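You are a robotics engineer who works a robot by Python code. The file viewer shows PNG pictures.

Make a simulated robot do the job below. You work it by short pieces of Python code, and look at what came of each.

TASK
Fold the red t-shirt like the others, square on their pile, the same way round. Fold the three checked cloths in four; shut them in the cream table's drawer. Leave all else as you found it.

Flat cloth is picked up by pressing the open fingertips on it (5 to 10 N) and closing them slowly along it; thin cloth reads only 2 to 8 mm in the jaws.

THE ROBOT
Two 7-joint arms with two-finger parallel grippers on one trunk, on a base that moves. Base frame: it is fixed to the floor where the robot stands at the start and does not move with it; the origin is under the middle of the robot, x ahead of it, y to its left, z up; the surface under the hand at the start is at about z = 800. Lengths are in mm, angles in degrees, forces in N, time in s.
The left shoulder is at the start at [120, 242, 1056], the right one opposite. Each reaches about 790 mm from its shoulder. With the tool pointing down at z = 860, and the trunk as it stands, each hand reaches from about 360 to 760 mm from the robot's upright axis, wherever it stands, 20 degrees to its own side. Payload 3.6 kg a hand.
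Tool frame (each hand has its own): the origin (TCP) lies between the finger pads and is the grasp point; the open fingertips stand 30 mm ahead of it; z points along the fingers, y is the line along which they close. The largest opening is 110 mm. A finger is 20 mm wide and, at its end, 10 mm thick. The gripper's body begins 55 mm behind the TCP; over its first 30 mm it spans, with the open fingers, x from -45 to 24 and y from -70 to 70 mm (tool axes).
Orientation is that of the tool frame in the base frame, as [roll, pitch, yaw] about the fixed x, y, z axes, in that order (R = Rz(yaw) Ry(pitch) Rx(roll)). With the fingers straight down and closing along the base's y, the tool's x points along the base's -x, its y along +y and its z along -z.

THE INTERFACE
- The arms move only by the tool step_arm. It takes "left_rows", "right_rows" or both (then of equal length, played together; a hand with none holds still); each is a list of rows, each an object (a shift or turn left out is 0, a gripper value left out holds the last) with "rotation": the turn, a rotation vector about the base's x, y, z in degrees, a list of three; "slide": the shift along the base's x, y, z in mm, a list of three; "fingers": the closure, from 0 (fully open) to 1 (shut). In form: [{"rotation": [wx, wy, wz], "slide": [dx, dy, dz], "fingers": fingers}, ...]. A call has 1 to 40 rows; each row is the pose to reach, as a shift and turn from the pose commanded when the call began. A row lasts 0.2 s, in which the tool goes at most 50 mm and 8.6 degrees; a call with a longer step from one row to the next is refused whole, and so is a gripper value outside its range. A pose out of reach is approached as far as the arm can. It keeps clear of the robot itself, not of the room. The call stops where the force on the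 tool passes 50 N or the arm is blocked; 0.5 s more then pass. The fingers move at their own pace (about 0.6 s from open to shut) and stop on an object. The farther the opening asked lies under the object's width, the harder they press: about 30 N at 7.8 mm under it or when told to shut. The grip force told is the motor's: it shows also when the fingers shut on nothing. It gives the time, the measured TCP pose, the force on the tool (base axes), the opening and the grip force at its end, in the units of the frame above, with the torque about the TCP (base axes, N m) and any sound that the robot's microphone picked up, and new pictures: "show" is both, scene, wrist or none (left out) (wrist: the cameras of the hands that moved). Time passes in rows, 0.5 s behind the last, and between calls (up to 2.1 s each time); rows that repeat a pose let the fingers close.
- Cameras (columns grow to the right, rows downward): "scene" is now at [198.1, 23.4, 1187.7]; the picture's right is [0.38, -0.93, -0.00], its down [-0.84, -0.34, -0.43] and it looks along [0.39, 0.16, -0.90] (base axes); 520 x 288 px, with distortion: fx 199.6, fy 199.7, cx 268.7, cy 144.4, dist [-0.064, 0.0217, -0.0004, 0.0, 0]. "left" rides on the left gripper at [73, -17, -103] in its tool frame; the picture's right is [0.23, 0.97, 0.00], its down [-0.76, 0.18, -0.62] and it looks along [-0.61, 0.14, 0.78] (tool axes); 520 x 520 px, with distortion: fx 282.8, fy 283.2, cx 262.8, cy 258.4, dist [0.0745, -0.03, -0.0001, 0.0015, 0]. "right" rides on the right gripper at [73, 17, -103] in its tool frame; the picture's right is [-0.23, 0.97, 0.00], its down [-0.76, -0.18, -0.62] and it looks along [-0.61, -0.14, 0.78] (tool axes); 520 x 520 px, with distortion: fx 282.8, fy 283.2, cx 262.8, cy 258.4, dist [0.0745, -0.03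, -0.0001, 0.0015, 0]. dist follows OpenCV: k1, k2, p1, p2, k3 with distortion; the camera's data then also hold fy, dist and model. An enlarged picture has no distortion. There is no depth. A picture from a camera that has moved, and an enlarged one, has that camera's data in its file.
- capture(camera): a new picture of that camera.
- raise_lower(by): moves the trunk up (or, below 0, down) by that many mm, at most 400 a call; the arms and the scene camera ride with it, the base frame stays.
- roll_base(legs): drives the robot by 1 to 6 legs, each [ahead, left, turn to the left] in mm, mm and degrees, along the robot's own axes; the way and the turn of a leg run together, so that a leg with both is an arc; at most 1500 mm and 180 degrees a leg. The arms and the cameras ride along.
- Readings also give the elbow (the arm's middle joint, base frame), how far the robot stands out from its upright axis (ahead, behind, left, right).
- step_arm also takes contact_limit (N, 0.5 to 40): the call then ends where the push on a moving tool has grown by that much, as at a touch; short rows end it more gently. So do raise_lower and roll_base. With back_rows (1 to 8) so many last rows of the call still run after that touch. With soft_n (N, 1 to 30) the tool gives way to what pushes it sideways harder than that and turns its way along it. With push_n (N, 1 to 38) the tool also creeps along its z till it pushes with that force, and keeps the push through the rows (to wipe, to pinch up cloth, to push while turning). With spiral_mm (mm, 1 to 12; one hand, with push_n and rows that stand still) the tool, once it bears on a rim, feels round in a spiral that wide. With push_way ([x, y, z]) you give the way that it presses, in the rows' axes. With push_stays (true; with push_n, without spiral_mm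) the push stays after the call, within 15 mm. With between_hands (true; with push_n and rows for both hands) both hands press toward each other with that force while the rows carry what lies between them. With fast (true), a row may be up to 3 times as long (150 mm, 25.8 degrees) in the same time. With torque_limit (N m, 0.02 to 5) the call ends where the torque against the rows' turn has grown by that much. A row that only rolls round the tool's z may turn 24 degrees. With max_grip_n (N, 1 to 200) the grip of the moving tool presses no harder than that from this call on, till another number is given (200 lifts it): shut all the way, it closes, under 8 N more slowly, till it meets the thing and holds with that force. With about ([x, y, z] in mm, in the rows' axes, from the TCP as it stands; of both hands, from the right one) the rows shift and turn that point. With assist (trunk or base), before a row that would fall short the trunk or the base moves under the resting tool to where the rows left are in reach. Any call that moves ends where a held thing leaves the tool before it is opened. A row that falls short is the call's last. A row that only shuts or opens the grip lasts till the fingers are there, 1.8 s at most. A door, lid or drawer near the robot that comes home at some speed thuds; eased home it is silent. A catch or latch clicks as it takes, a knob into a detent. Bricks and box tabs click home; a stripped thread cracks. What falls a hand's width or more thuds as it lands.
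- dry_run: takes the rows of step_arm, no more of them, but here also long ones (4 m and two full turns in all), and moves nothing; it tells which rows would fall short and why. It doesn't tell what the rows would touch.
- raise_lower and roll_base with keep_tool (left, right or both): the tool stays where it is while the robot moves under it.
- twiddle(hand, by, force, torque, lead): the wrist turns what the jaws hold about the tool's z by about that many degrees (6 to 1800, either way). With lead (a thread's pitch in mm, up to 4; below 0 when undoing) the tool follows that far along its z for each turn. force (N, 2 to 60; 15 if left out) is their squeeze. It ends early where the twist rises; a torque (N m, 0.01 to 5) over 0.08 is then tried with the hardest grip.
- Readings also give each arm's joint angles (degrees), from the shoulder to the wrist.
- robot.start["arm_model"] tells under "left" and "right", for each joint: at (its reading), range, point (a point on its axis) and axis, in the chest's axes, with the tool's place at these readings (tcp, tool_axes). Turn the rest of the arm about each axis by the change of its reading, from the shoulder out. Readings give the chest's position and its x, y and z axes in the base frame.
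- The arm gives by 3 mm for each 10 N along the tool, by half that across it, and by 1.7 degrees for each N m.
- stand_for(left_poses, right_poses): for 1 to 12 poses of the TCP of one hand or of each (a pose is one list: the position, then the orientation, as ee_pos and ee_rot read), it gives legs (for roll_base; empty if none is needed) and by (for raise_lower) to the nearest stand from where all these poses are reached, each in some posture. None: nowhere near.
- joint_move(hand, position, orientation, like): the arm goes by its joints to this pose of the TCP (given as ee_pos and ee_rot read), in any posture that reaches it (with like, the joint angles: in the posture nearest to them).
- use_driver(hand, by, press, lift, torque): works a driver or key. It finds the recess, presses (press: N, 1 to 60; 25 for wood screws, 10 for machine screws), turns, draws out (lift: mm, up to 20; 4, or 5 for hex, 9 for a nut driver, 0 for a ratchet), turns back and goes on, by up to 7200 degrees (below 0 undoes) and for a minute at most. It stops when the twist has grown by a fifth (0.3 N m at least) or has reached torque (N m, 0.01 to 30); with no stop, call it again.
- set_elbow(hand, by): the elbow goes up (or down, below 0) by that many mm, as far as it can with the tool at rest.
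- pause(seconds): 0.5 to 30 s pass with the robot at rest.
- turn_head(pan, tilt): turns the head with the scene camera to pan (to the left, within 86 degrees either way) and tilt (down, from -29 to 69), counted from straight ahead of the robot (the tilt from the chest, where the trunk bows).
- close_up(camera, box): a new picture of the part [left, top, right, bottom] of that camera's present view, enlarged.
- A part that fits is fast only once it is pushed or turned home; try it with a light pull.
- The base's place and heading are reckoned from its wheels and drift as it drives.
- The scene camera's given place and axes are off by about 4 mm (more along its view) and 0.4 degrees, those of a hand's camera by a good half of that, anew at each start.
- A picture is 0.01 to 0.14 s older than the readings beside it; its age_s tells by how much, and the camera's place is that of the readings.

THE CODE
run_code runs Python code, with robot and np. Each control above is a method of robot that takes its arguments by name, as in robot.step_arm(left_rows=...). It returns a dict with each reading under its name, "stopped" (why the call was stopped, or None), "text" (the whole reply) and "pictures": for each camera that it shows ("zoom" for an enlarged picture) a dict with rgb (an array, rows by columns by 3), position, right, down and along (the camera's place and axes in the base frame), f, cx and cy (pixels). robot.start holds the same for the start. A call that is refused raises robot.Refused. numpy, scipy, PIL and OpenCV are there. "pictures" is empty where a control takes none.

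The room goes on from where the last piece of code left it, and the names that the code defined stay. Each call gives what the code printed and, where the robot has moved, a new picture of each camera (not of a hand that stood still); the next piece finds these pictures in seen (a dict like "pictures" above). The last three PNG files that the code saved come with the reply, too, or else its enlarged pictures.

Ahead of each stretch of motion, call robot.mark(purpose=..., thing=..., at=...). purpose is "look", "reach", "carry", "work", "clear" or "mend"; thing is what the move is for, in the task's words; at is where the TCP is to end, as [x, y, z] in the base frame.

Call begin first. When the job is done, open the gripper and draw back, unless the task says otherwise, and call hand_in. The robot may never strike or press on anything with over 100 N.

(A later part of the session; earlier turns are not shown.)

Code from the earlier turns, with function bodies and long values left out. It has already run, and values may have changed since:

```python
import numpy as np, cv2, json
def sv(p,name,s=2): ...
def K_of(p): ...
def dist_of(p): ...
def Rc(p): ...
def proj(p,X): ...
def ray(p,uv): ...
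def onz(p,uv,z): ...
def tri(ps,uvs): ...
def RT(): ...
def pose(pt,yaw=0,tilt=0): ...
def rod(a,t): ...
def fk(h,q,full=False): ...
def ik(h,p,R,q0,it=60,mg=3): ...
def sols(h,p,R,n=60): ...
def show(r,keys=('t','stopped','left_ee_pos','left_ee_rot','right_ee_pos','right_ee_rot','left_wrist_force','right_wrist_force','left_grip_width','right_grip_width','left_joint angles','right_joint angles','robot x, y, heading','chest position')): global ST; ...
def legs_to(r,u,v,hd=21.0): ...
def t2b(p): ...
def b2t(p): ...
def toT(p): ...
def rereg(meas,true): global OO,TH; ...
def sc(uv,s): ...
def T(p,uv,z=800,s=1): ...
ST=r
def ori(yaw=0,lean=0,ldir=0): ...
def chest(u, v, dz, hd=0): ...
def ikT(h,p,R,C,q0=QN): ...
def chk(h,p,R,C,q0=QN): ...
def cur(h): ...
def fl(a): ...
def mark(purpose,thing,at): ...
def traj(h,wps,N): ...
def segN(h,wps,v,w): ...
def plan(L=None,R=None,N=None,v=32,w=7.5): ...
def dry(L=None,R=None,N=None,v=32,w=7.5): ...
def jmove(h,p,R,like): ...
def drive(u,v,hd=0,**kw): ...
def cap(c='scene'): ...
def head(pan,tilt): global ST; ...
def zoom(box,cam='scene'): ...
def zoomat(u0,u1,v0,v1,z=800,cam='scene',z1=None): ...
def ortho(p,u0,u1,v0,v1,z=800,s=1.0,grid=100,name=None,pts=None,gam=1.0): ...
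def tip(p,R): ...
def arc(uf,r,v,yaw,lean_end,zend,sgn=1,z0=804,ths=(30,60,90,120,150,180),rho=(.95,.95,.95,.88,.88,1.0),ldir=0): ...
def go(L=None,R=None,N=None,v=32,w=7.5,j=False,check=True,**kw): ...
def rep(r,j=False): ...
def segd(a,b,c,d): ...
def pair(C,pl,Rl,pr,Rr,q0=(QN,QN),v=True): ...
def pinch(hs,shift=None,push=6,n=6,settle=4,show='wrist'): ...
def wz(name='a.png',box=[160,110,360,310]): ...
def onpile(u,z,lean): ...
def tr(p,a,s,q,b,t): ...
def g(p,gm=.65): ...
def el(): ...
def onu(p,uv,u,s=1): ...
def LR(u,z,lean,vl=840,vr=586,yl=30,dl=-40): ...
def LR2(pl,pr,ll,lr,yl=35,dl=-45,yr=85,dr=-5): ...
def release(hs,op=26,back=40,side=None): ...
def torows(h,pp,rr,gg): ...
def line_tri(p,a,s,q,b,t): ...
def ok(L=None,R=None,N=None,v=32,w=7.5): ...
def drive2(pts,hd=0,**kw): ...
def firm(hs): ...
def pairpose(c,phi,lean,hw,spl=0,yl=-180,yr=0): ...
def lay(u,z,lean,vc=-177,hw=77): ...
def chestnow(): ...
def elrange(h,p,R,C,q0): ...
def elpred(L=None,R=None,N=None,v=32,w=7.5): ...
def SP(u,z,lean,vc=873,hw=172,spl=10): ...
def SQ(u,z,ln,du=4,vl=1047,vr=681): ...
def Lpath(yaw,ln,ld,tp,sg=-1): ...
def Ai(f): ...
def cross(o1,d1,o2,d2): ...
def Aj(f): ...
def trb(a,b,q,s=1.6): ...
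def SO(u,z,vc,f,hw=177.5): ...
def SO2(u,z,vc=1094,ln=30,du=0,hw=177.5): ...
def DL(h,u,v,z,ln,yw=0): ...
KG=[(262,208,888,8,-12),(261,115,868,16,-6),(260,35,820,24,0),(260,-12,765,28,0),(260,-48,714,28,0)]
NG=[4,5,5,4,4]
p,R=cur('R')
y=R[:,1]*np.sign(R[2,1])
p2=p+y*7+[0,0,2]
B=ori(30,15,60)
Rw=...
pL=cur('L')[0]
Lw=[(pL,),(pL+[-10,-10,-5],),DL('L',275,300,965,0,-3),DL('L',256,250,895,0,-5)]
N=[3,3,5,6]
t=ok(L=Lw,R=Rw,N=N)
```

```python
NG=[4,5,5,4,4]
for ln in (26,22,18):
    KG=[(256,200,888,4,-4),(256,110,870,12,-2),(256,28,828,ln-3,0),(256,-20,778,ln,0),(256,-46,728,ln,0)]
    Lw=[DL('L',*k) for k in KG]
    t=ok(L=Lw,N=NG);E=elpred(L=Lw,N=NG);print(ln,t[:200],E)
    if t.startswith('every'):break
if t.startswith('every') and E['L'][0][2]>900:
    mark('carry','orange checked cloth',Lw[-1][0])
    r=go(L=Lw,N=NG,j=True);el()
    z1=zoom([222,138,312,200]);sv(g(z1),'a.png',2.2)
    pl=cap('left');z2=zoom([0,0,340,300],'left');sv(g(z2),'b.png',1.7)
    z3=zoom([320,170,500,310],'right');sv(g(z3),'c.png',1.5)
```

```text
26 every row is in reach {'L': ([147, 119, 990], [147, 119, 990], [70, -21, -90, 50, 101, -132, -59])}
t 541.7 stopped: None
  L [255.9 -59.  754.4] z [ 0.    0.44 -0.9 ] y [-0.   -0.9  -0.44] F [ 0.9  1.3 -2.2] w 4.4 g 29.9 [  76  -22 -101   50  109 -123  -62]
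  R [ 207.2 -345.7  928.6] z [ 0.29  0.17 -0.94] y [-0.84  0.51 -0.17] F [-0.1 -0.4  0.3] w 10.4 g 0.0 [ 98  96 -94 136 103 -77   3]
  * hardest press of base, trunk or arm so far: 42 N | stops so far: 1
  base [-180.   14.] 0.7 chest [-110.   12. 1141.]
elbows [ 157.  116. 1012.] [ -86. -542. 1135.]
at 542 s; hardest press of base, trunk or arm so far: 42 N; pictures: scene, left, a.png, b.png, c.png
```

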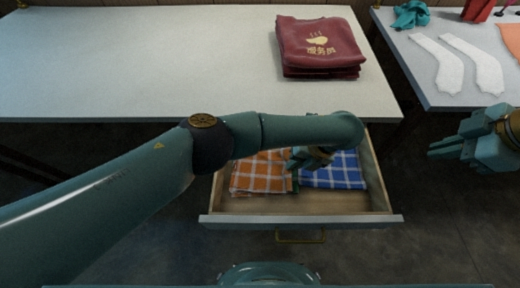

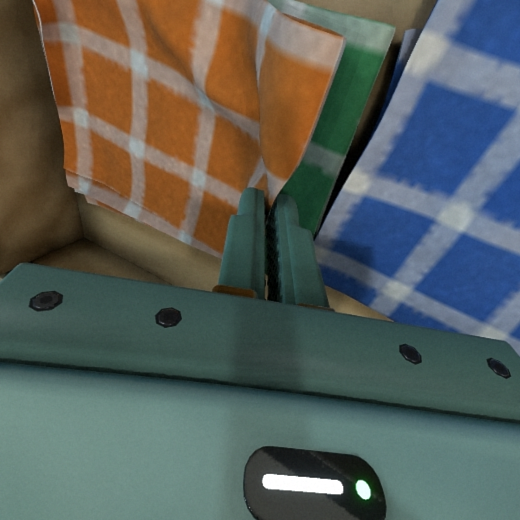

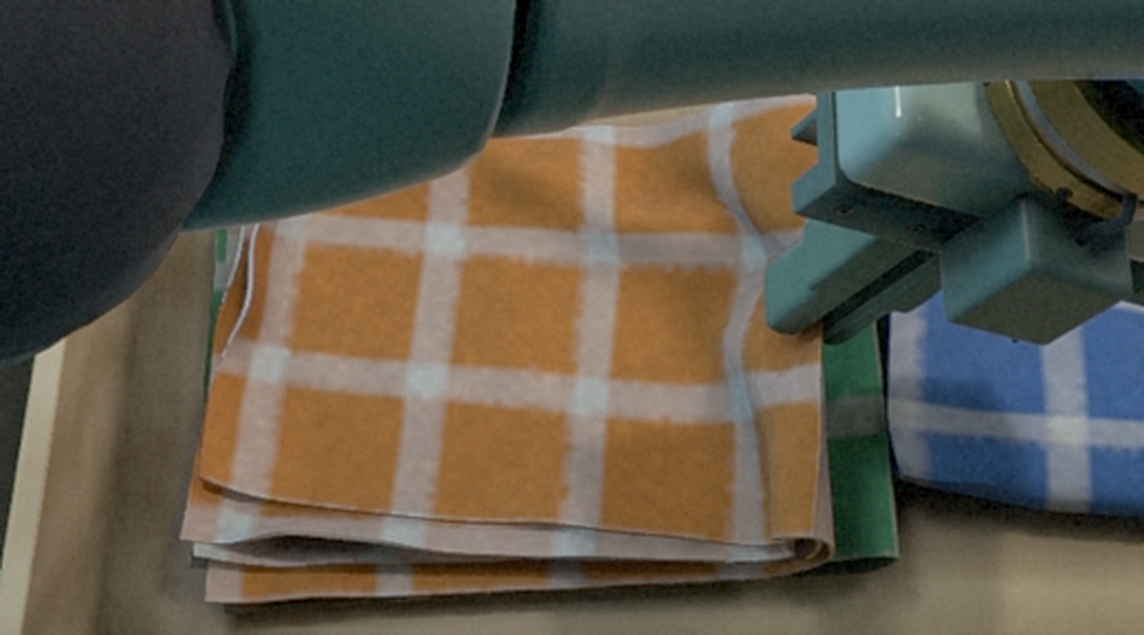

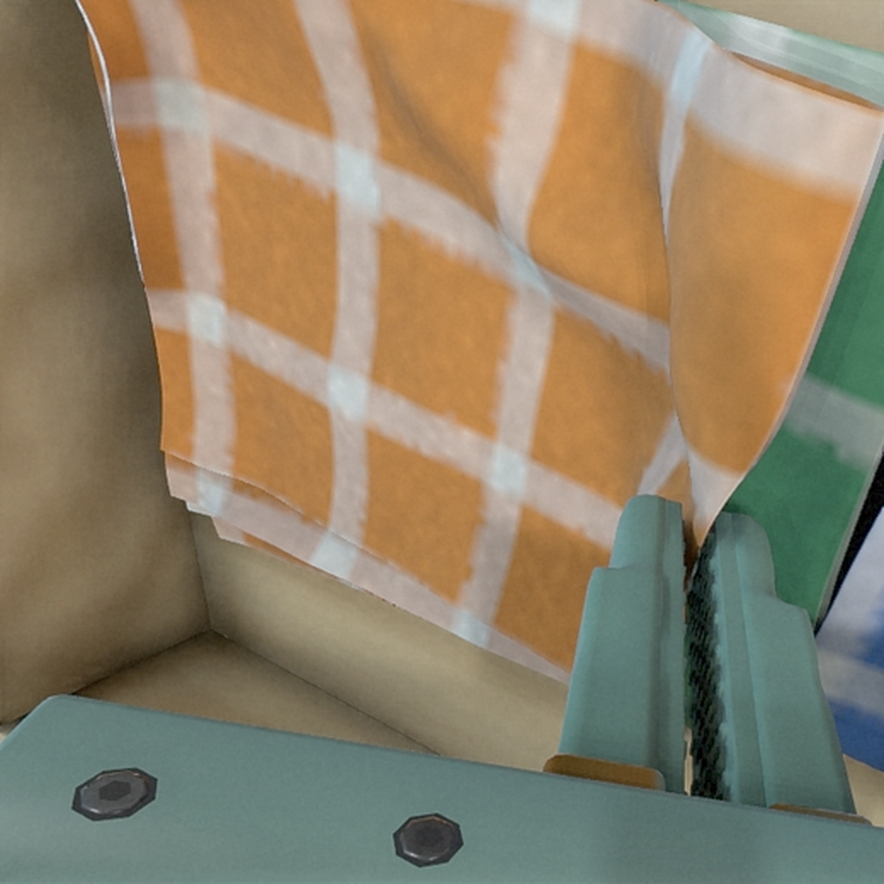

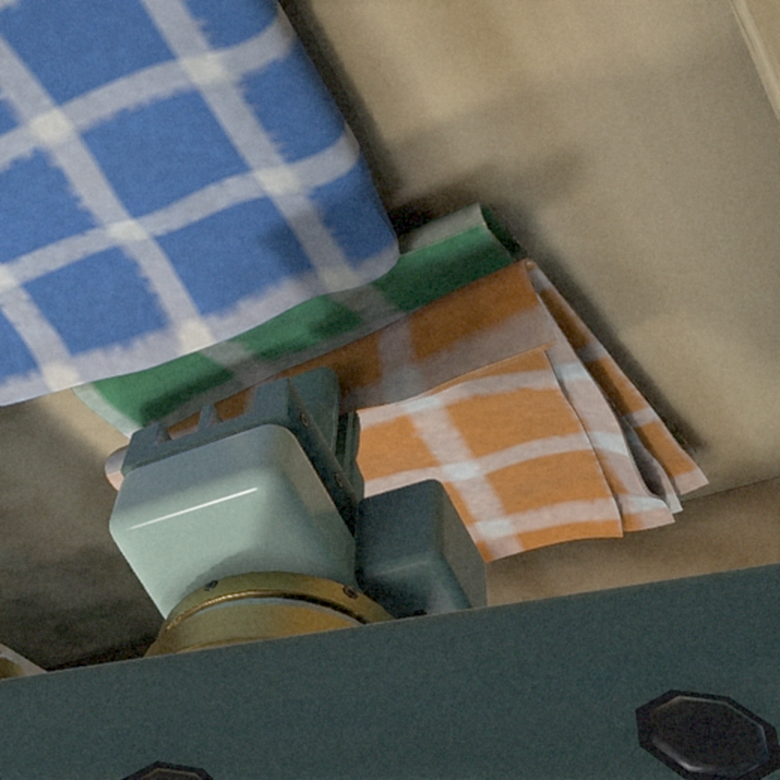

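```python
Lw=[DL('L',256,-61,727,26,0)]
t=ok(L=Lw,N=[3]);print(t[:200])
if not t.startswith('every'):
    Lw=[DL('L',256,-61,727,19,0)];t=ok(L=Lw,N=[3]);print(t[:200])
if t.startswith('every'):
    mark('carry','orange checked cloth',Lw[-1][0])
    r=go(L=Lw,N=[3],j=True);el()
    z1=zoom([222,138,312,200]);sv(g(z1),'a.png',2.2)
    pl=cap('left');z2=zoom([0,0,340,300],'left');sv(g(z2),'b.png',1.7)
```

```text
left hand would fall short: row 3 (row 3: joint 2 at its end (1 is at the shoulder); short by 6.0 mm and 0.0 degrees; the last pose is in reach with the trunk moved by -50.0 mm; with assist the robot 
every row is in reach
t 542.7 stopped: None
  L [256.  -70.6 756.2] z [ 0.    0.33 -0.94] y [-0.   -0.94 -0.33] F [ 1.1  1.6 -2.9] w 4.4 g 29.7 [  76  -18  -98   55  105 -118  -64]
  R [ 207.1 -345.8  928.6] z [ 0.29  0.17 -0.94] y [-0.84  0.51 -0.17] F [ 0.2 -0.4  0.6] w 10.4 g 0.1 [ 98  96 -94 136 103 -77   3]
  * hardest press of base, trunk or arm so far: 42 N | stops so far: 1
  base [-180.   14.] 0.7 chest [-110.   12. 1141.]
elbows [ 165.  133. 1011.] [ -86. -542. 1135.]
at 543 s; hardest press of base, trunk or arm so far: 42 N; pictures: scene, left, a.png, b.png
```

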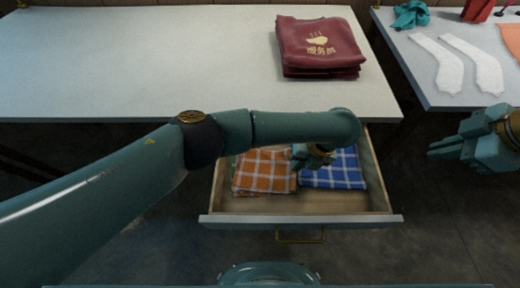

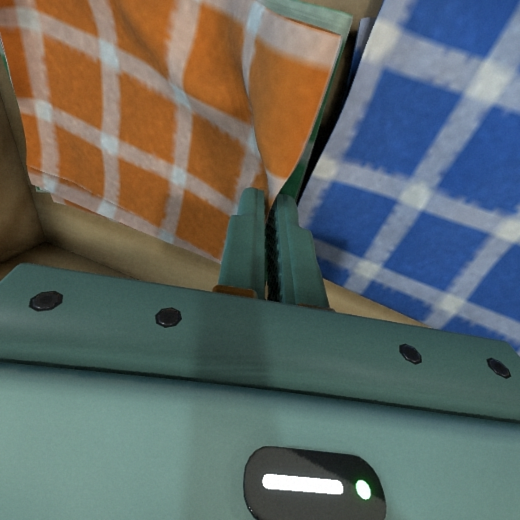

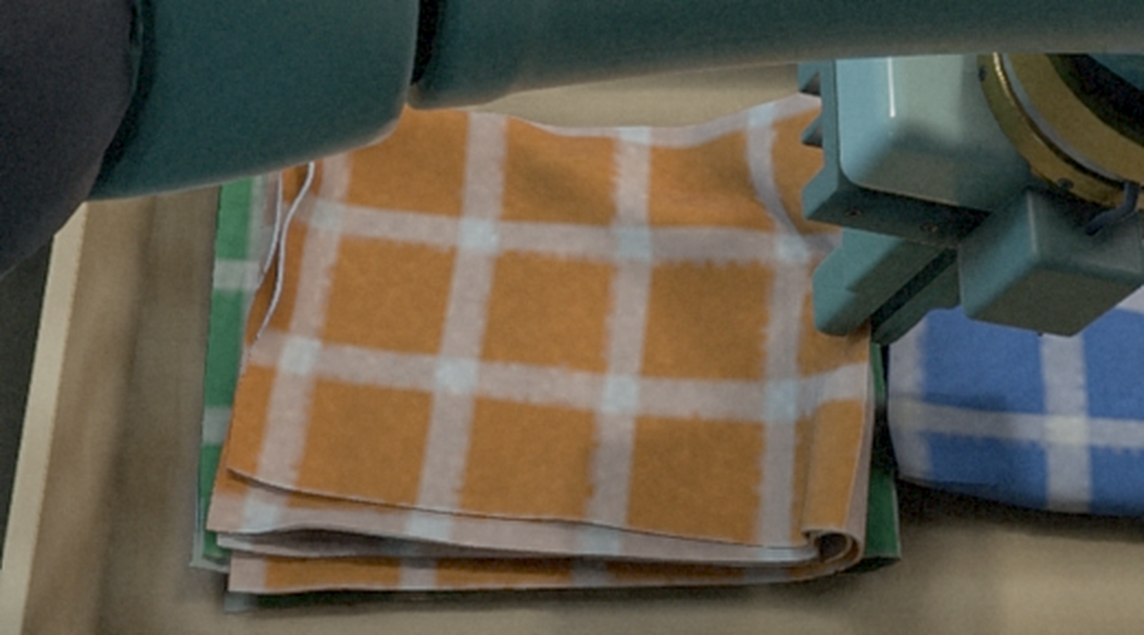

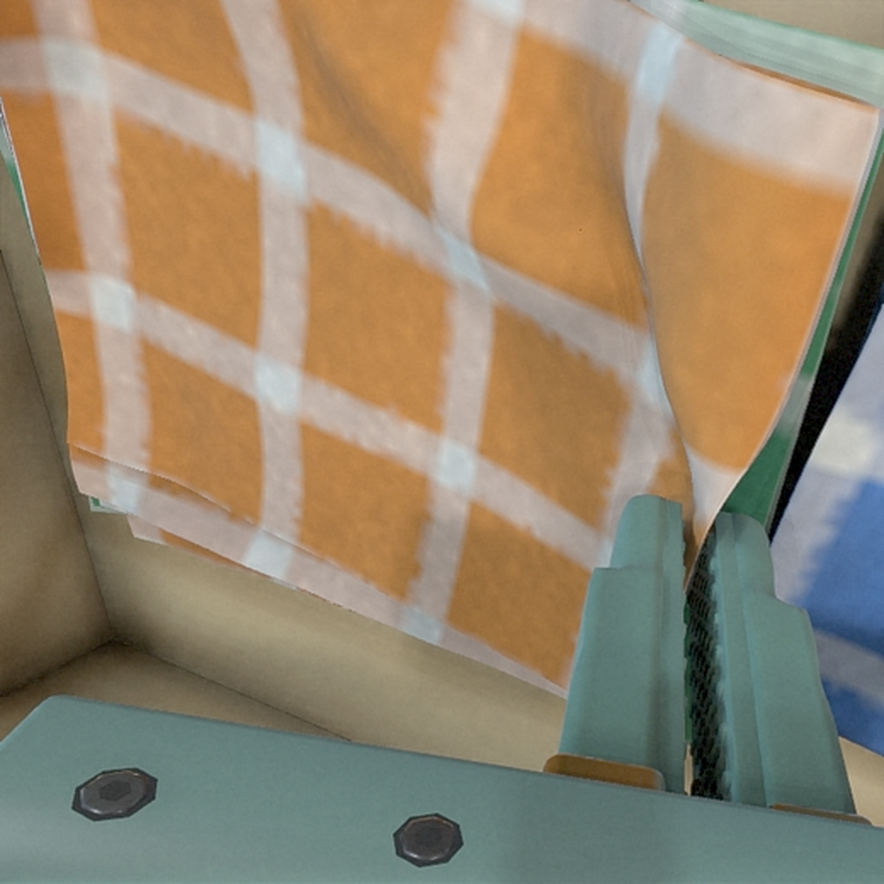

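```python
p,R=cur('L')
A=ori(-170,5,90)
Lw=[(p+[0,1,4],None,28),(p+[0,-4,65],ori(-180,14,90),30),(tip((255,100,900),A),A,34),(tip((235,290,930),ori(-150,8,0)),ori(-150,8,0),40)]
N=[3,4,5,6]
t=ok(L=Lw,N=N);print(t[:300],elpred(L=Lw,N=N))
if t.startswith('every'):
    mark('clear','orange checked cloth',Lw[-1][0])
    r=go(L=Lw,N=N,j=True);el()
    z1=zoom([222,136,312,202]);sv(g(z1),'a.png',2.2)
    pl=cap('left');sv(g(pl),'b.png',1.7)
    z3=zoom([300,170,500,310],'right');sv(g(z3),'c.png',1.7)
```

```text
every row is in reach {'L': ([165, 133, 1011], [48, 532, 1119], [91, 67, -77, 131, 120, -113, -51])}
t 547.6 stopped: None
  L [231.1 290.3 959.2] z [ 0.14 -0.   -0.99] y [ 0.5  -0.86  0.07] F [ 0.8  1.3 -2.3] w 40.0 g 0.0 [  93   67  -78  131  120 -112  -51]
  R [ 207.  -345.5  928.7] z [ 0.29  0.17 -0.94] y [-0.84  0.51 -0.17] F [-0.2 -0.2  0.2] w 10.4 g 0.0 [ 99  96 -94 136 103 -77   3]
  * hardest press of base, trunk or arm so far: 42 N | stops so far: 1
  base [-180.   14.] 0.7 chest [-110.   12. 1140.]
elbows [  47.  532. 1121.] [ -87. -542. 1135.]
at 548 s; hardest press of base, trunk or arm so far: 42 N; pictures: scene, left, a.png, b.png, c.png
```

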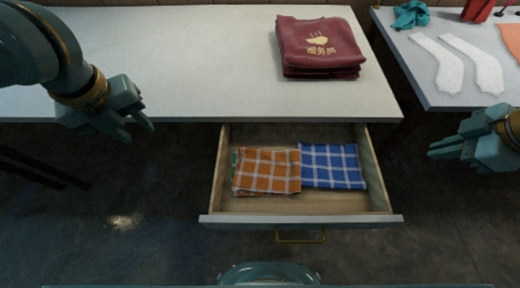

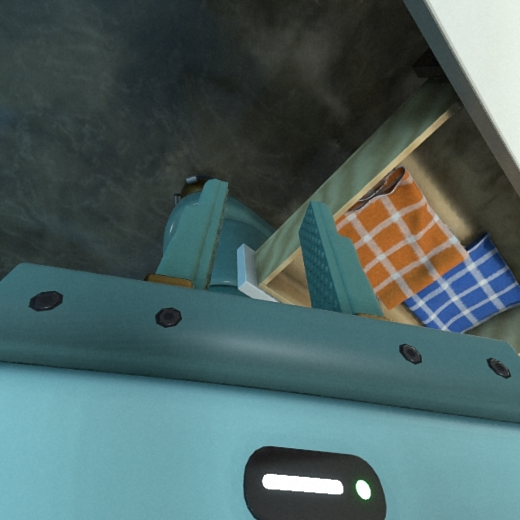

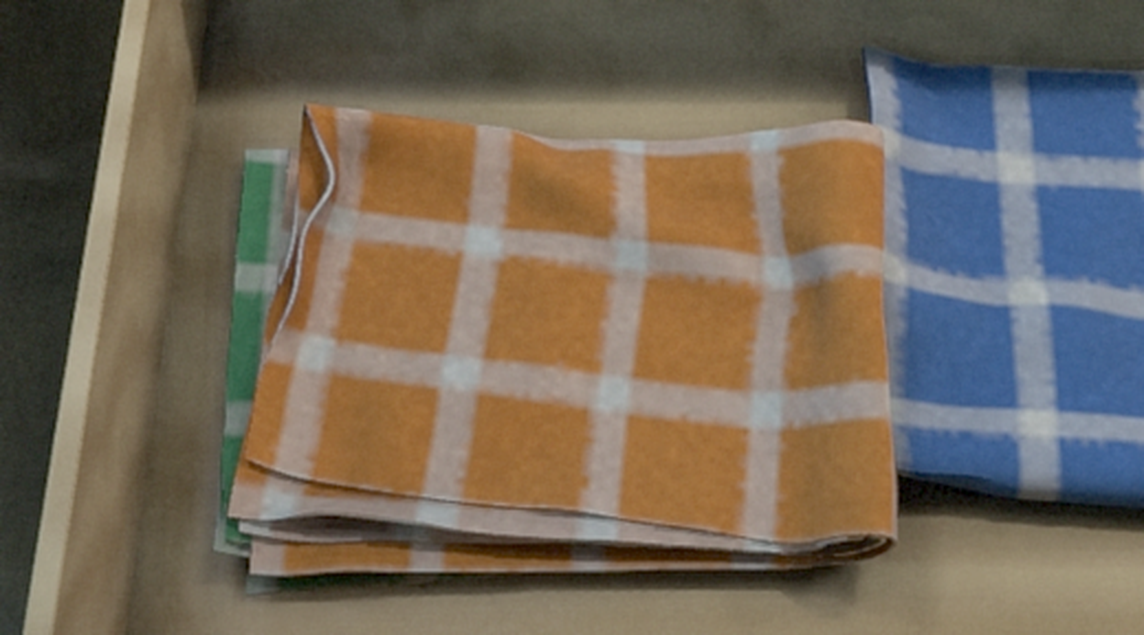

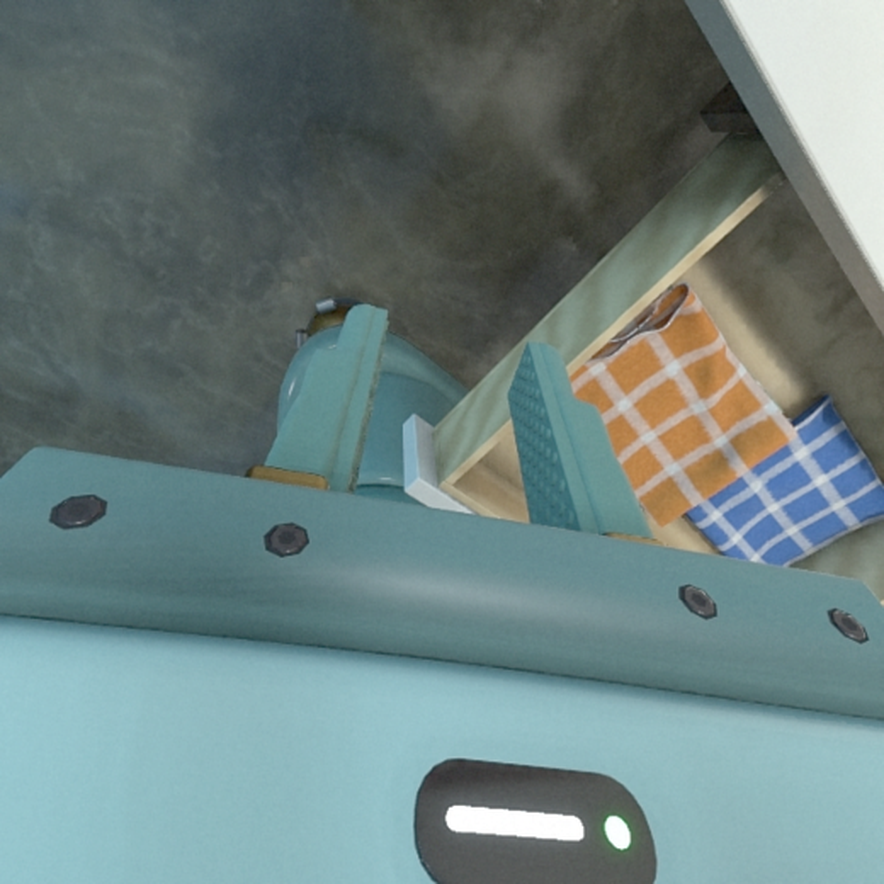

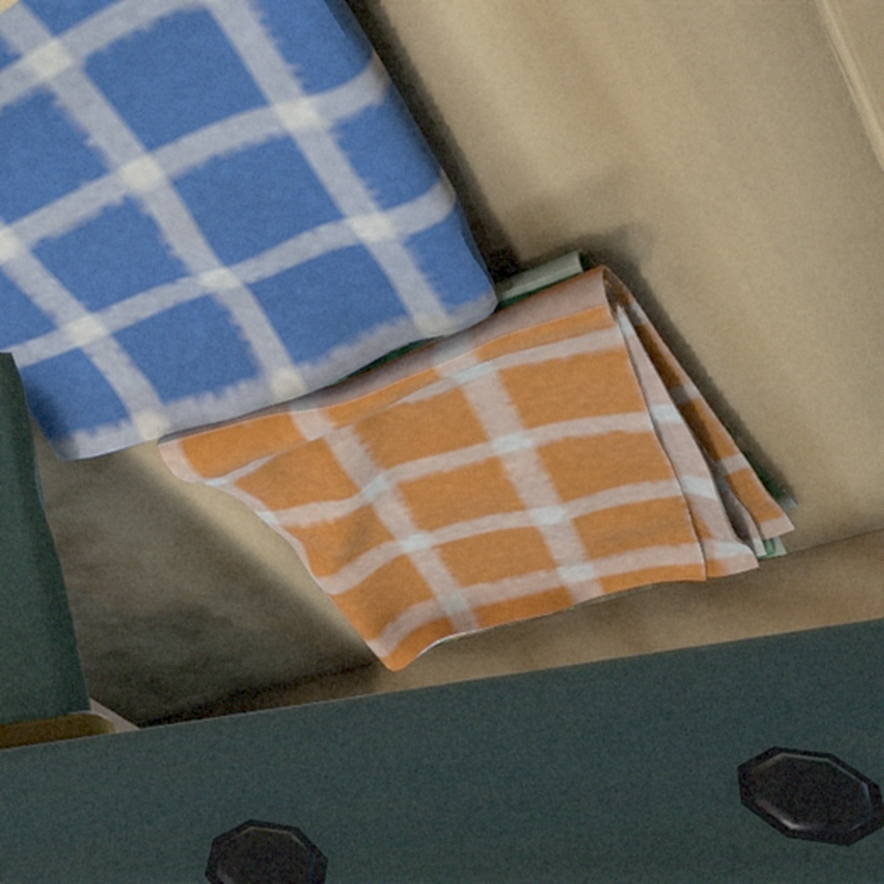

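```python
for nm,a,b in [('top',(245,460),(706,579)),('2nd',(229,514),(759,568)),('bottom',(251,575),(795,530)),('far top',(304,105),(400,670)),('fold near',(896,540),(603,267)),('fold far',(884,128),(160,443)),('green bottom',(246,594),(800,503))]:
    print(nm,tr(z1,a,2.2,z3,b,1.7))
z4=zoom([340,150,480,290],'left');sv(g(z4),'b.png',1.7)
z5=zoom([285,130,380,200]);sv(g(z5),'a.png',2)
```

```text
top (array([205.4, 124.5, 712.5]), np.float64(3.6))
2nd (array([188.1, 127.6, 711.8]), np.float64(3.6))
bottom (array([172.3, 120.4, 703.7]), np.float64(4.1))
far top (array([325.9, 115.9, 724.4]), np.float64(2.0))
fold near (array([180.2, -76. , 714.2]), np.float64(1.2))
fold far (array([323.6, -81.5, 718.3]), np.float64(2.0))
green bottom (array([169.1, 123.4, 691.7]), np.float64(3.1))
at 548 s; hardest press of base, trunk or arm so far: 42 N; pictures: b.png, a.png
```

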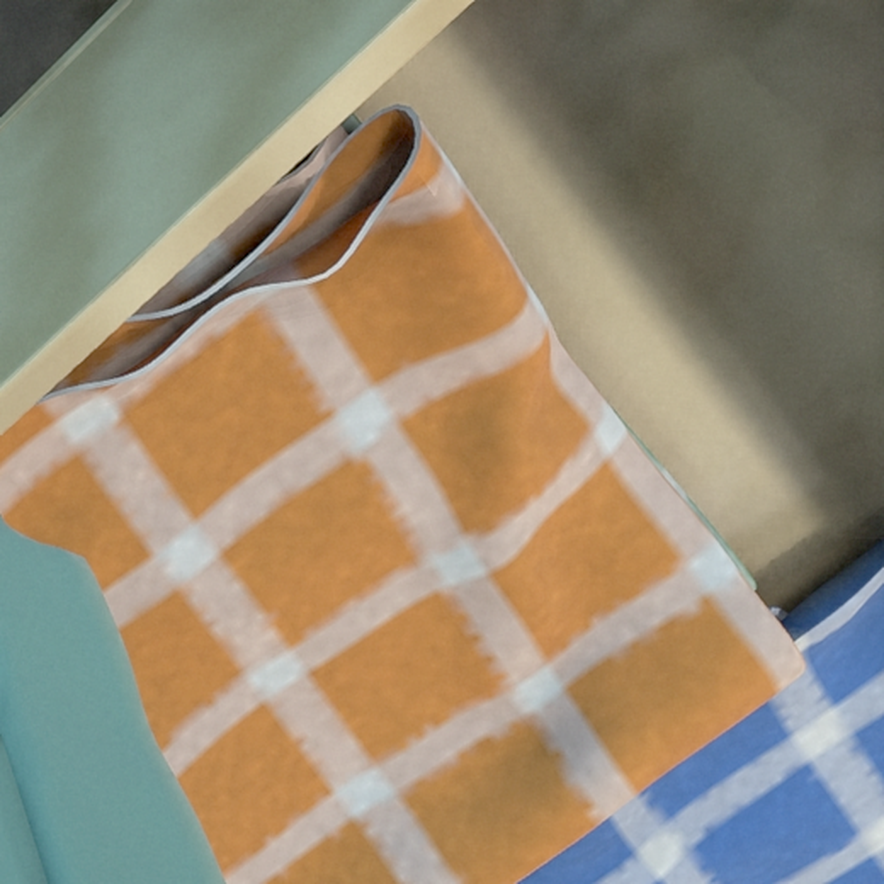

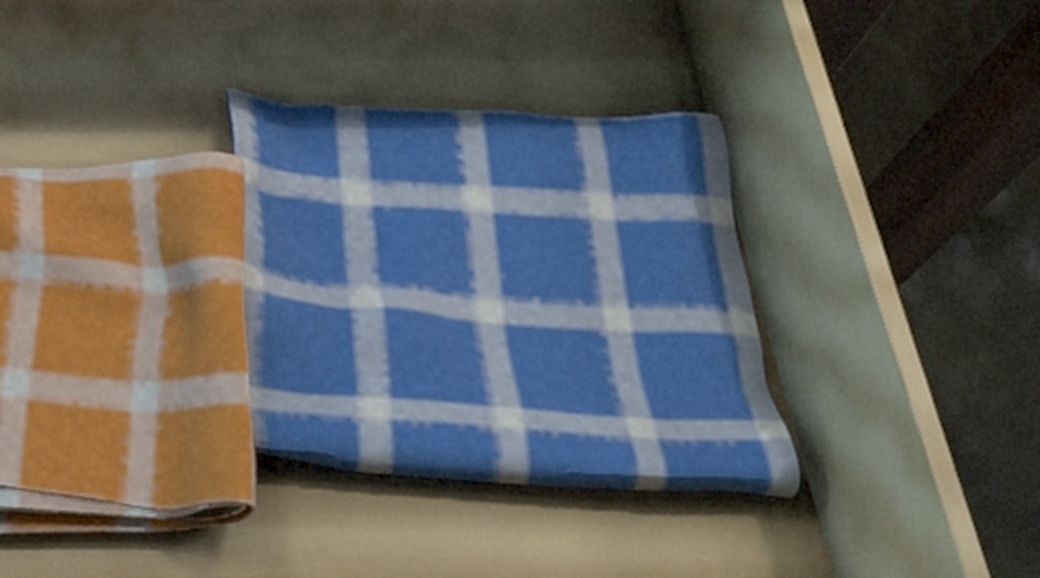

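```python
ps=cap('scene');zh=zoom([190,200,410,260]);sv(g(zh),'a.png',2.2)
print('handle',T(ps,[(556,483),(645,483)],727,2),'front top outer',T(ps,[(398,445),(808,444)],773,2))
res=[]
for yaw,ln,ld in [(90,60,0),(90,45,10),(90,30,20),(0,45,20),(180,45,10),(180,30,10),(90,45,30)]:
  for v in (-100,-200):
    B=ori(yaw+ld if yaw!=90 else 90+ld,ln,ld);u0=30 if v==-100 else 62
    Rw=[(tip((u0+20,v-130,850),B),B,0),(tip((u0,v,790),B),B,0),(tip((u0,v,725),B),B,0),(tip((u0+330,v,725),B),B,0)]
    t=ok(R=Rw);print(yaw,ln,ld,v,t[:110])
```

```text
handle [[  46.   -8.  727.]
 [  46. -121.  727.]] front top outer [[  79.  185.  773.]
 [  85. -317.  773.]]
90 60 0 -100 right hand would fall short: row 1, 2, 3, 4, 5, 6, 7, 8, 9, 10, 11, 12, 13, 14, 15, 16, 17, 18, 19, 20, 21, 22
90 60 0 -200 right hand would fall short: row 2, 3, 4, 5, 6, 7, 8, 9, 10, 11, 12, 13, 14, 15, 16, 17, 18, 19, 20, 21, 22, 2
90 45 10 -100 right hand would fall short: row 1, 2, 3, 4, 5, 6, 7, 8, 9, 10, 11, 12, 13, 14, 15, 16, 17, 18, 19, 20, 21, 22
90 45 10 -200 right hand would fall short: row 2, 3, 4, 5, 6, 7, 8, 9, 10, 11, 12, 13, 14, 15, 16, 17, 18, 19, 20, 21, 22, 2
90 30 20 -100 right hand would fall short: row 2, 3, 4, 5, 6, 7, 8, 9, 10, 11, 12, 13, 14, 15, 16, 17, 18, 19, 20, 21, 22, 2
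90 30 20 -200 right hand would fall short: row 2, 3, 4, 5, 6, 7, 8, 9, 10, 11, 12, 13, 14, 15, 16, 17, 18, 19, 20, 21, 22, 2
0 45 20 -100 right hand would fall short: row 2, 3, 4, 5, 6, 7, 8, 9, 10, 11, 12, 13, 14, 15, 16, 17, 18, 19, 20, 21, 22, 2
0 45 20 -200 right hand would fall short: row 2, 3, 4, 5, 6, 7, 8, 9, 10, 11, 12, 13, 14, 15, 16, 17, 18, 19, 20, 21, 22, 2
180 45 10 -100 right hand would fall short: row 3, 4, 5, 6, 7, 8, 9, 10, 11, 12, 13, 14, 15, 16, 17, 18, 19, 20, 21, 22, 23, 
180 45 10 -200 right hand would fall short: row 3, 4, 5, 6, 7, 8, 9, 10, 11, 12, 13, 14, 15, 16, 17, 18, 19, 20, 21, 22, 23, 
180 30 10 -100 right hand would fall short: row 4, 5, 6, 7, 8, 9, 10, 11, 12, 13, 14, 15, 16, 17, 18, 19, 20, 21, 22, 23, 24,
180 30 10 -200 right hand would fall short: row 4, 5, 6, 7, 8, 9, 10, 11, 12, 13, 14, 15, 16, 17, 18, 19, 20, 21, 22, 23, 24,
90 45 30 -100 right hand would fall short: row 2, 3, 4, 5, 6, 7, 8, 9, 10, 11, 12, 13, 14, 15, 16, 17, 18, 19, 20, 21, 22, 2
90 45 30 -200 right hand would fall short: row 2, 3, 4, 5, 6, 7, 8, 9, 10, 11, 12, 13, 14, 15, 16, 17, 18, 19, 20, 21, 22, 2
at 548 s; hardest press of base, trunk or arm so far: 42 N; pictures: scene, a.png
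```

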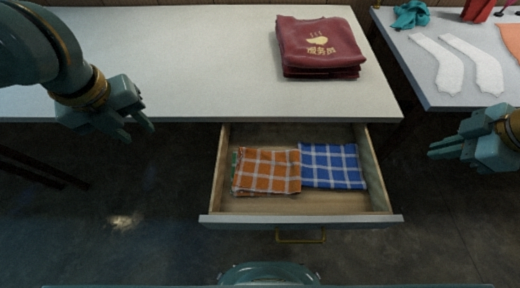

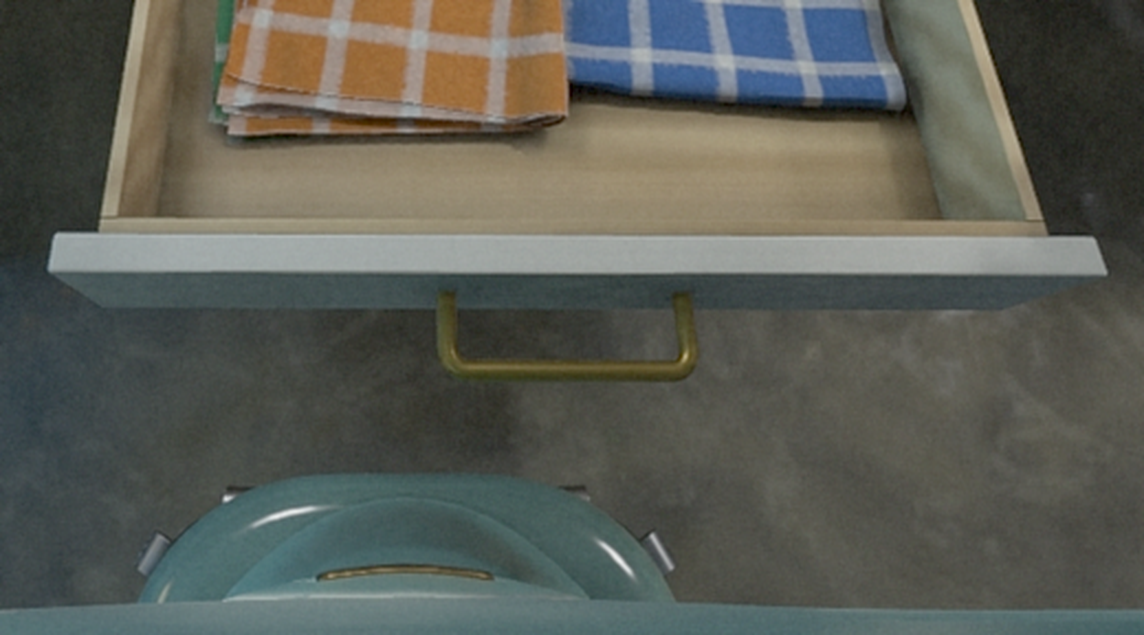

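```python
C=chest(-325,125,78)
for yaw,ln in [(90,52),(90,60)]:
    B=ori(yaw+1,ln,1)
    for u in (70,250,400): chk('right',tip((u,-65,750),B),B,C,ST['right_joint angles'])
mark('reach','drawer of the cream table',tip((70,-65,750),B))
drive(-325,125,0.7);el()
ps=cap('scene');sv(g(ps),'a.png',2)
B=ori(91,54,1)
Rw=[(tip((60,-130,850),ori(80,40,10)),ori(80,40,10),0),(tip((68,-66,756),B),B,0)]
print(ok(R=Rw+[(tip((400,-61,750),B),B,0)]),elpred(R=Rw+[(tip((400,-61,750),B),B,0)]))
```

```text
r [ 46.36327793 -65.41258052 768.46984426] q [  62   50 -115  134   13 -106   51] err 0 elbow [ -72. -338.  985.]
r [226.36327793 -65.41258052 768.46984426] q [  76   43 -107  107   21  -74   32] err 0 elbow [ -14. -307. 1021.]
r [376.36327793 -65.41258052 768.46984426] q [  79   27 -102   69   28  -46   10] err 0 elbow [  33. -234. 1022.]
r [ 44.02319488 -65.45342682 765.        ] q [  57   49 -116  131    2 -109   54] err 0 elbow [ -84. -334.  968.]
r [224.02319488 -65.45342682 765.        ] q [  72   42 -108  107    9  -77   40] err 0 elbow [ -21. -305. 1006.]
r [374.02319488 -65.45342682 765.        ] q [  76   28 -101   70   11  -48   23] err 0 elbow [  24. -237. 1006.]
t 549.8 stopped: None
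  L [ 84.2 397.7 958.9] z [ 0.14 -0.   -0.99] y [ 0.5  -0.87  0.07] F [ 0.7  1.3 -2.3] w 40.0 g 0.1 [  93   67  -78  131  120 -112  -51]
  R [  58.1 -237.4  928.6] z [ 0.3   0.17 -0.94] y [-0.84  0.52 -0.17] F [-0.1 -0.5  0.3] w 10.4 g 0.1 [ 99  96 -94 136 103 -77   3]
  * hardest press of base, trunk or arm so far: 42 N | stops so far: 1
  base [-323.  119.] 0.6 chest [-258.  121. 1140.]
elbows [ -97.  641. 1121.] [-236. -434. 1135.]
right hand would fall short: row 2, 3, 4, 5, 6, 7, 8, 9, 10, 11, 12, 13, 14 (row 2: joint 4 at its end (1 is at the shoulder); short by 13.0 mm and 3.0 degrees; another posture of the arm reaches the last pose; with assist the robot looks for a place from which the rows are in reach) {'R': ([4, -292, 1030], [70, -179, 1098], [98, 15, -144, 69, 25, -40, 51])}
at 550 s; hardest press of base, trunk or arm so far: 42 N; pictures: scene, right, left, a.png
```

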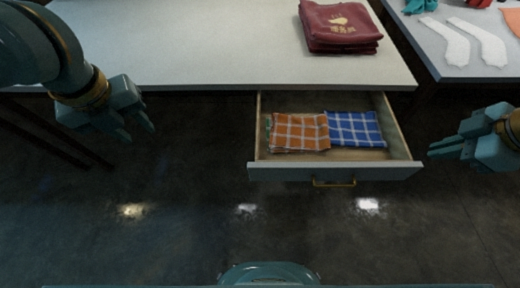

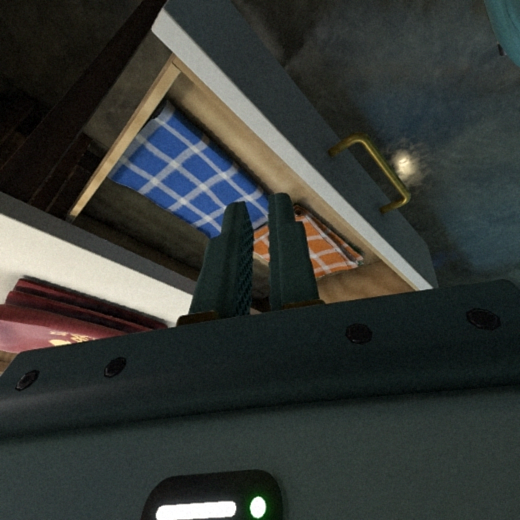

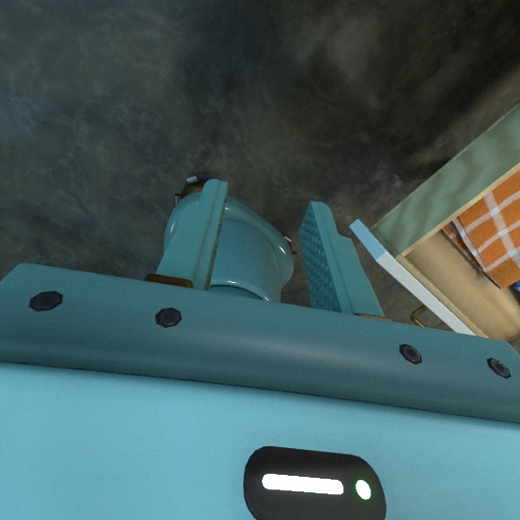

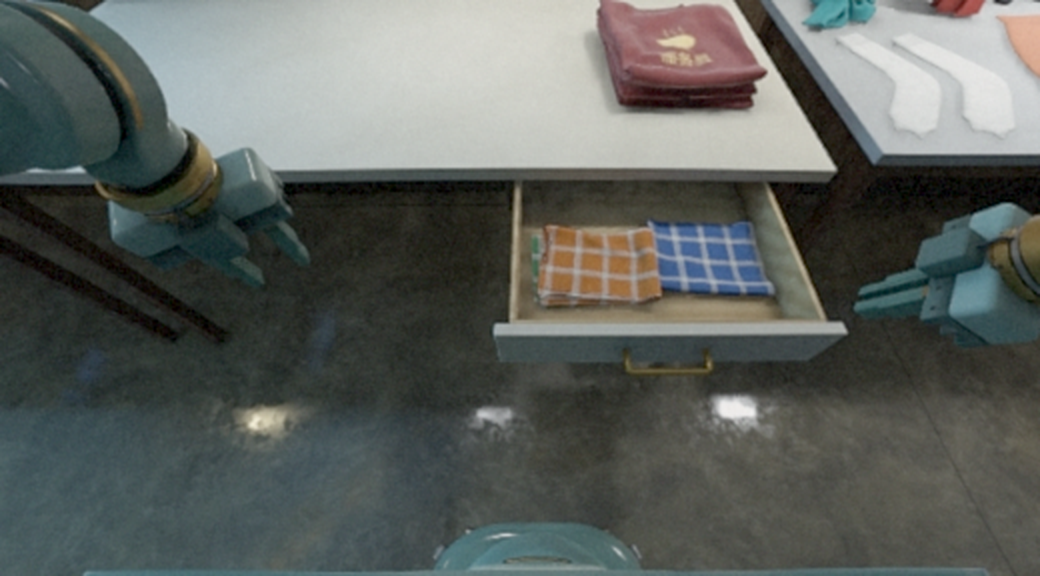

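```python
pr=cap('right')
print('panel outer top',T(pr,[(164,10),(300,163),(434,290)],773),'handle',T(pr,[(362,137),(408,198)],727),'table edge',T(pr,[(0,215),(190,297)],802))
print('scene',T(ps,[(496,336),(846,335)],773,2),T(ps,[(630,371),(708,371)],727,2),T(ps,[(520,168),(830,170)],802,2))
for ln in (38,44,50):
    B=ori(91,ln,1);Bm=ori(76,22,15)
    Rw=[(tip((66,-140,815),Bm),Bm,0),(tip((70,-66,758),B),B,0)]
    print(ln,ok(R=Rw+[(tip((400,-61,750),B),B,0)])[:200],elpred(R=Rw+[(tip((400,-61,750),B),B,0)]))
```

```text
panel outer top [[  94. -314.  773.]
 [  98. -165.  773.]
 [  89.  165.  773.]] handle [[  54. -121.  727.]
 [  53.   -7.  727.]] table edge [[ 410. -348.  802.]
 [ 414.  -76.  802.]]
scene [[  79.  184.  773.]
 [  85. -316.  773.]] [[  47.   -8.  727.]
 [  48. -123.  727.]] [[ 387.  161.  802.]
 [ 397. -395.  802.]]
38 every row is in reach {'R': ([-46, -342, 1021], [54, -211, 1056], [87, 23, -109, 61, 62, -45, -12])}
44 every row is in reach {'R': ([-49, -339, 1011], [53, -216, 1059], [88, 23, -115, 65, 48, -42, 4])}
50 every row is in reach {'R': ([-50, -335, 1003], [53, -217, 1060], [89, 23, -120, 68, 34, -42, 20])}
at 550 s; hardest press of base, trunk or arm so far: 42 N; pictures: scene
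```

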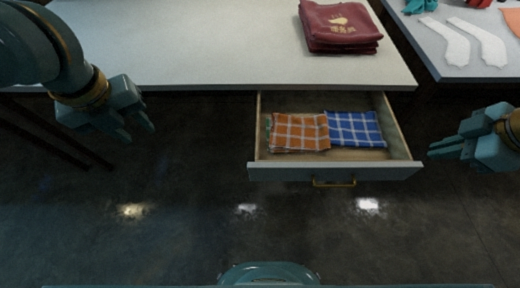

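```python
B=ori(91,50,1);Bm=ori(76,22,15)
Rw=[(tip((64,-140,815),Bm),Bm,0),(tip((70,-66,756),B),B,0)]
mark('reach','drawer of the cream table',Rw[-1][0])
r=go(R=Rw,N=[5,6])
Rw=[(tip((95,-65.6,752),B),B,0),(tip((140,-65,751),B),B,0),(tip((325,-62.5,751),B),B,0),(tip((362,-62,751),B),B,0)]
mark('work','drawer of the cream table',Rw[-1][0])
if not r['stopped']:
    r=go(R=Rw,N=[4,3,10,4]);el()
ps=cap('scene');zh=zoomat(330,480,-360,220,700,z1=810);sv(g(zh),'a.png',2.2)
```

```text
t 552.3 stopped: None
  L [ 84.1 397.9 959. ] z [ 0.14 -0.   -0.99] y [ 0.49 -0.87  0.07] F [ 0.5  1.7 -2.4] w 40.0 g 0.1 
  R [ 47.  -66.5 775.6] z [ 0.77  0.01 -0.64] y [-0.64 -0.01 -0.77] F [-0.4 -0.1  0.2] w 0.0 g 23.4 
  * hardest press of base, trunk or arm so far: 42 N | stops so far: 1
t 556.9 stopped: None
  L [ 84.1 397.9 959. ] z [ 0.14 -0.   -0.99] y [ 0.5  -0.87  0.07] F [ 0.6  1.3 -2.4] w 40.0 g 0.1 
  R [338.9 -62.2 770.1] z [ 0.76  0.01 -0.65] y [-0.65 -0.02 -0.76] F [-3.7 -0.3 -1.7] w 0.0 g 23.6 
  * hardest press of base, trunk or arm so far: 42 N | stops so far: 1
elbows [ -97.  641. 1121.] [  35. -253. 1047.]
at 557 s; hardest press of base, trunk or arm so far: 42 N; pictures: scene, right, a.png
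```

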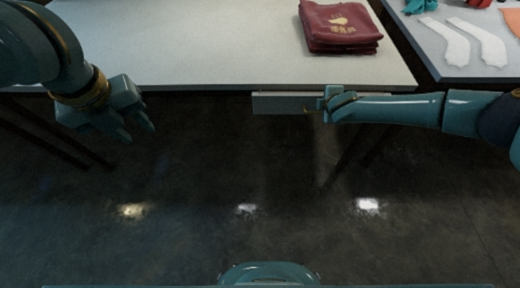

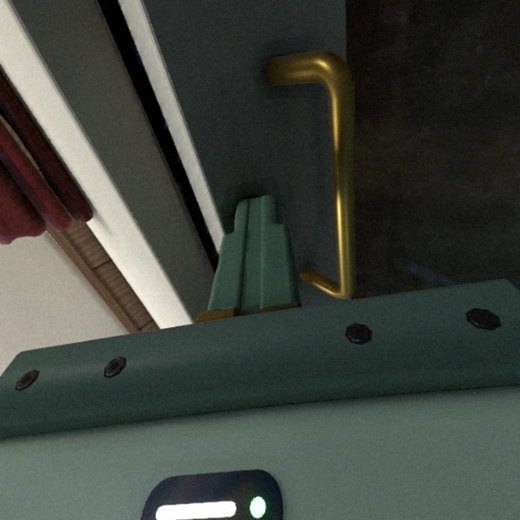

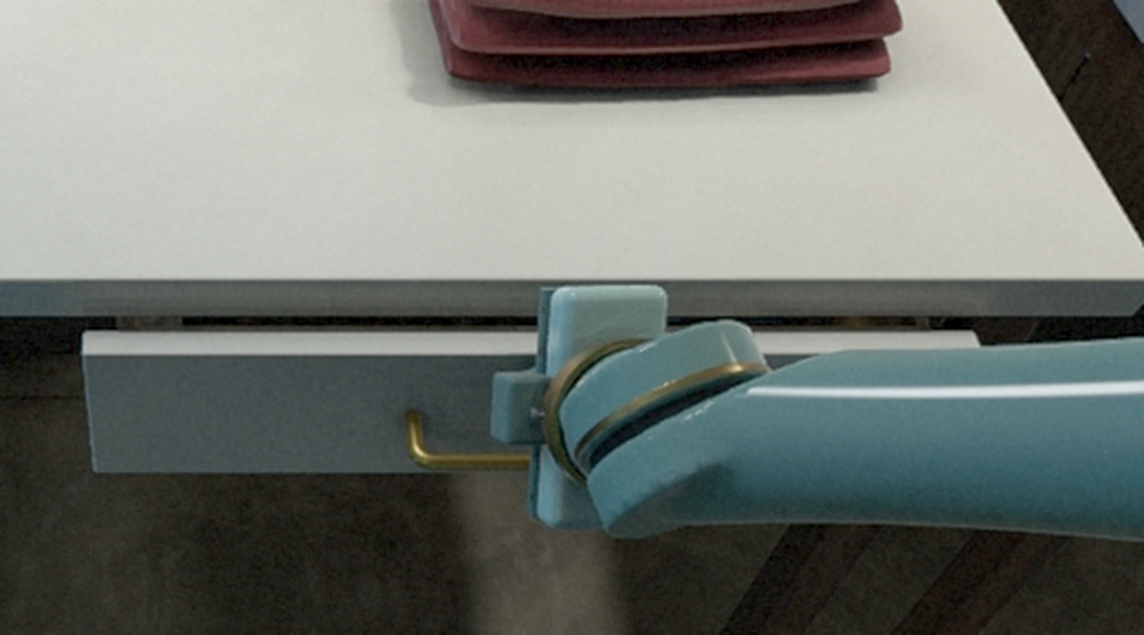

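```python
Rw=[(tip((410,-61.3,751),B),B,0)]
mark('work','drawer of the cream table',tip((395,-61.3,751),B))
r=go(R=Rw,N=[18],contact_limit=8);print(r['text'][:900]);p,R=cur('R');print(p+30*R[:,2])
zh=zoomat(330,480,-360,220,700,z1=810);sv(g(zh),'a.png',2.2)
```

```text
t 559.9 stopped: stopped in row 12 (right hand): the force on the tool changed by as much as was asked; the commanded pose now lies on the row's line, as far along as the tool got
  L [ 83.9 397.8 959.1] z [ 0.14 -0.   -0.99] y [ 0.49 -0.87  0.07] F [ 0.7  1.3 -2.3] w 40.0 g 0.0 
  R [363.5 -61.7 769.7] z [ 0.76  0.01 -0.65] y [-0.65 -0.01 -0.76] F [-3.9 -0.5  0.9] w 0.0 g 23.4 
  * heard: thud | hardest press of base, trunk or arm so far: 42 N | stops so far: 1 | stopped in row 12 (right hand): the force on the tool changed by as much as was asked; the commanded pose now lies on the row's line, as far along as the tool got
t: 559.9
left_ee_pos: [-60.7, 388.1, 959.1]
left_ee_rot: [175.9, -6.7, 53.7]
left_wrist_force: [0.1, 1.5, -2.3]
left_torque: [-0.23, -0.03, -0.07]
left_grip_width: 40.0
left_grip_force: 0.0
left_joint angles: [92.7, 66.9, -78.1, 131.2, 119.8, -111.8, -50.8]
left_elbow: [-323.9, 539.0, 1120.9]
right_ee_pos: [378.8, 77.9, 769.7]
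right_ee_rot: [-130.3, -0.1, -65.7]
right_wrist_force: [-3.4, -2.0, 0.9]
right_torque: [-0.03, 0.01, -0.03]
right_grip_width: 0.0
right_grip_force: 23.4
right_joint angles: [85.4, 27.1, -112.2, 72.7, 32.8, -47.6, 16.8]
right_elbow: [153.0, -208.0, 1046.9]
trunk travel left (down, up): [-253.0, 510.0]
robot x, y, heading: [-322.8, -29.4, 24.1]
stands out: [720.0, 320.0, 580.0, 440.0]
chest position: [-264.2, -1.8, 1140.2]
chest axes: [[0.8946, 0.4032, -0.1926], [-0.411, 0.9117, -0.0001], [0.1755, 0.0792, 0.9813]]
head pan, tilt: [0.0, 58.0]
heard: thud
hardest press
[386.3742528  -61.43241524 750.29633617]
at 560 s; hardest press of base, trunk or arm so far: 42 N; pictures: scene, right, a.png
```

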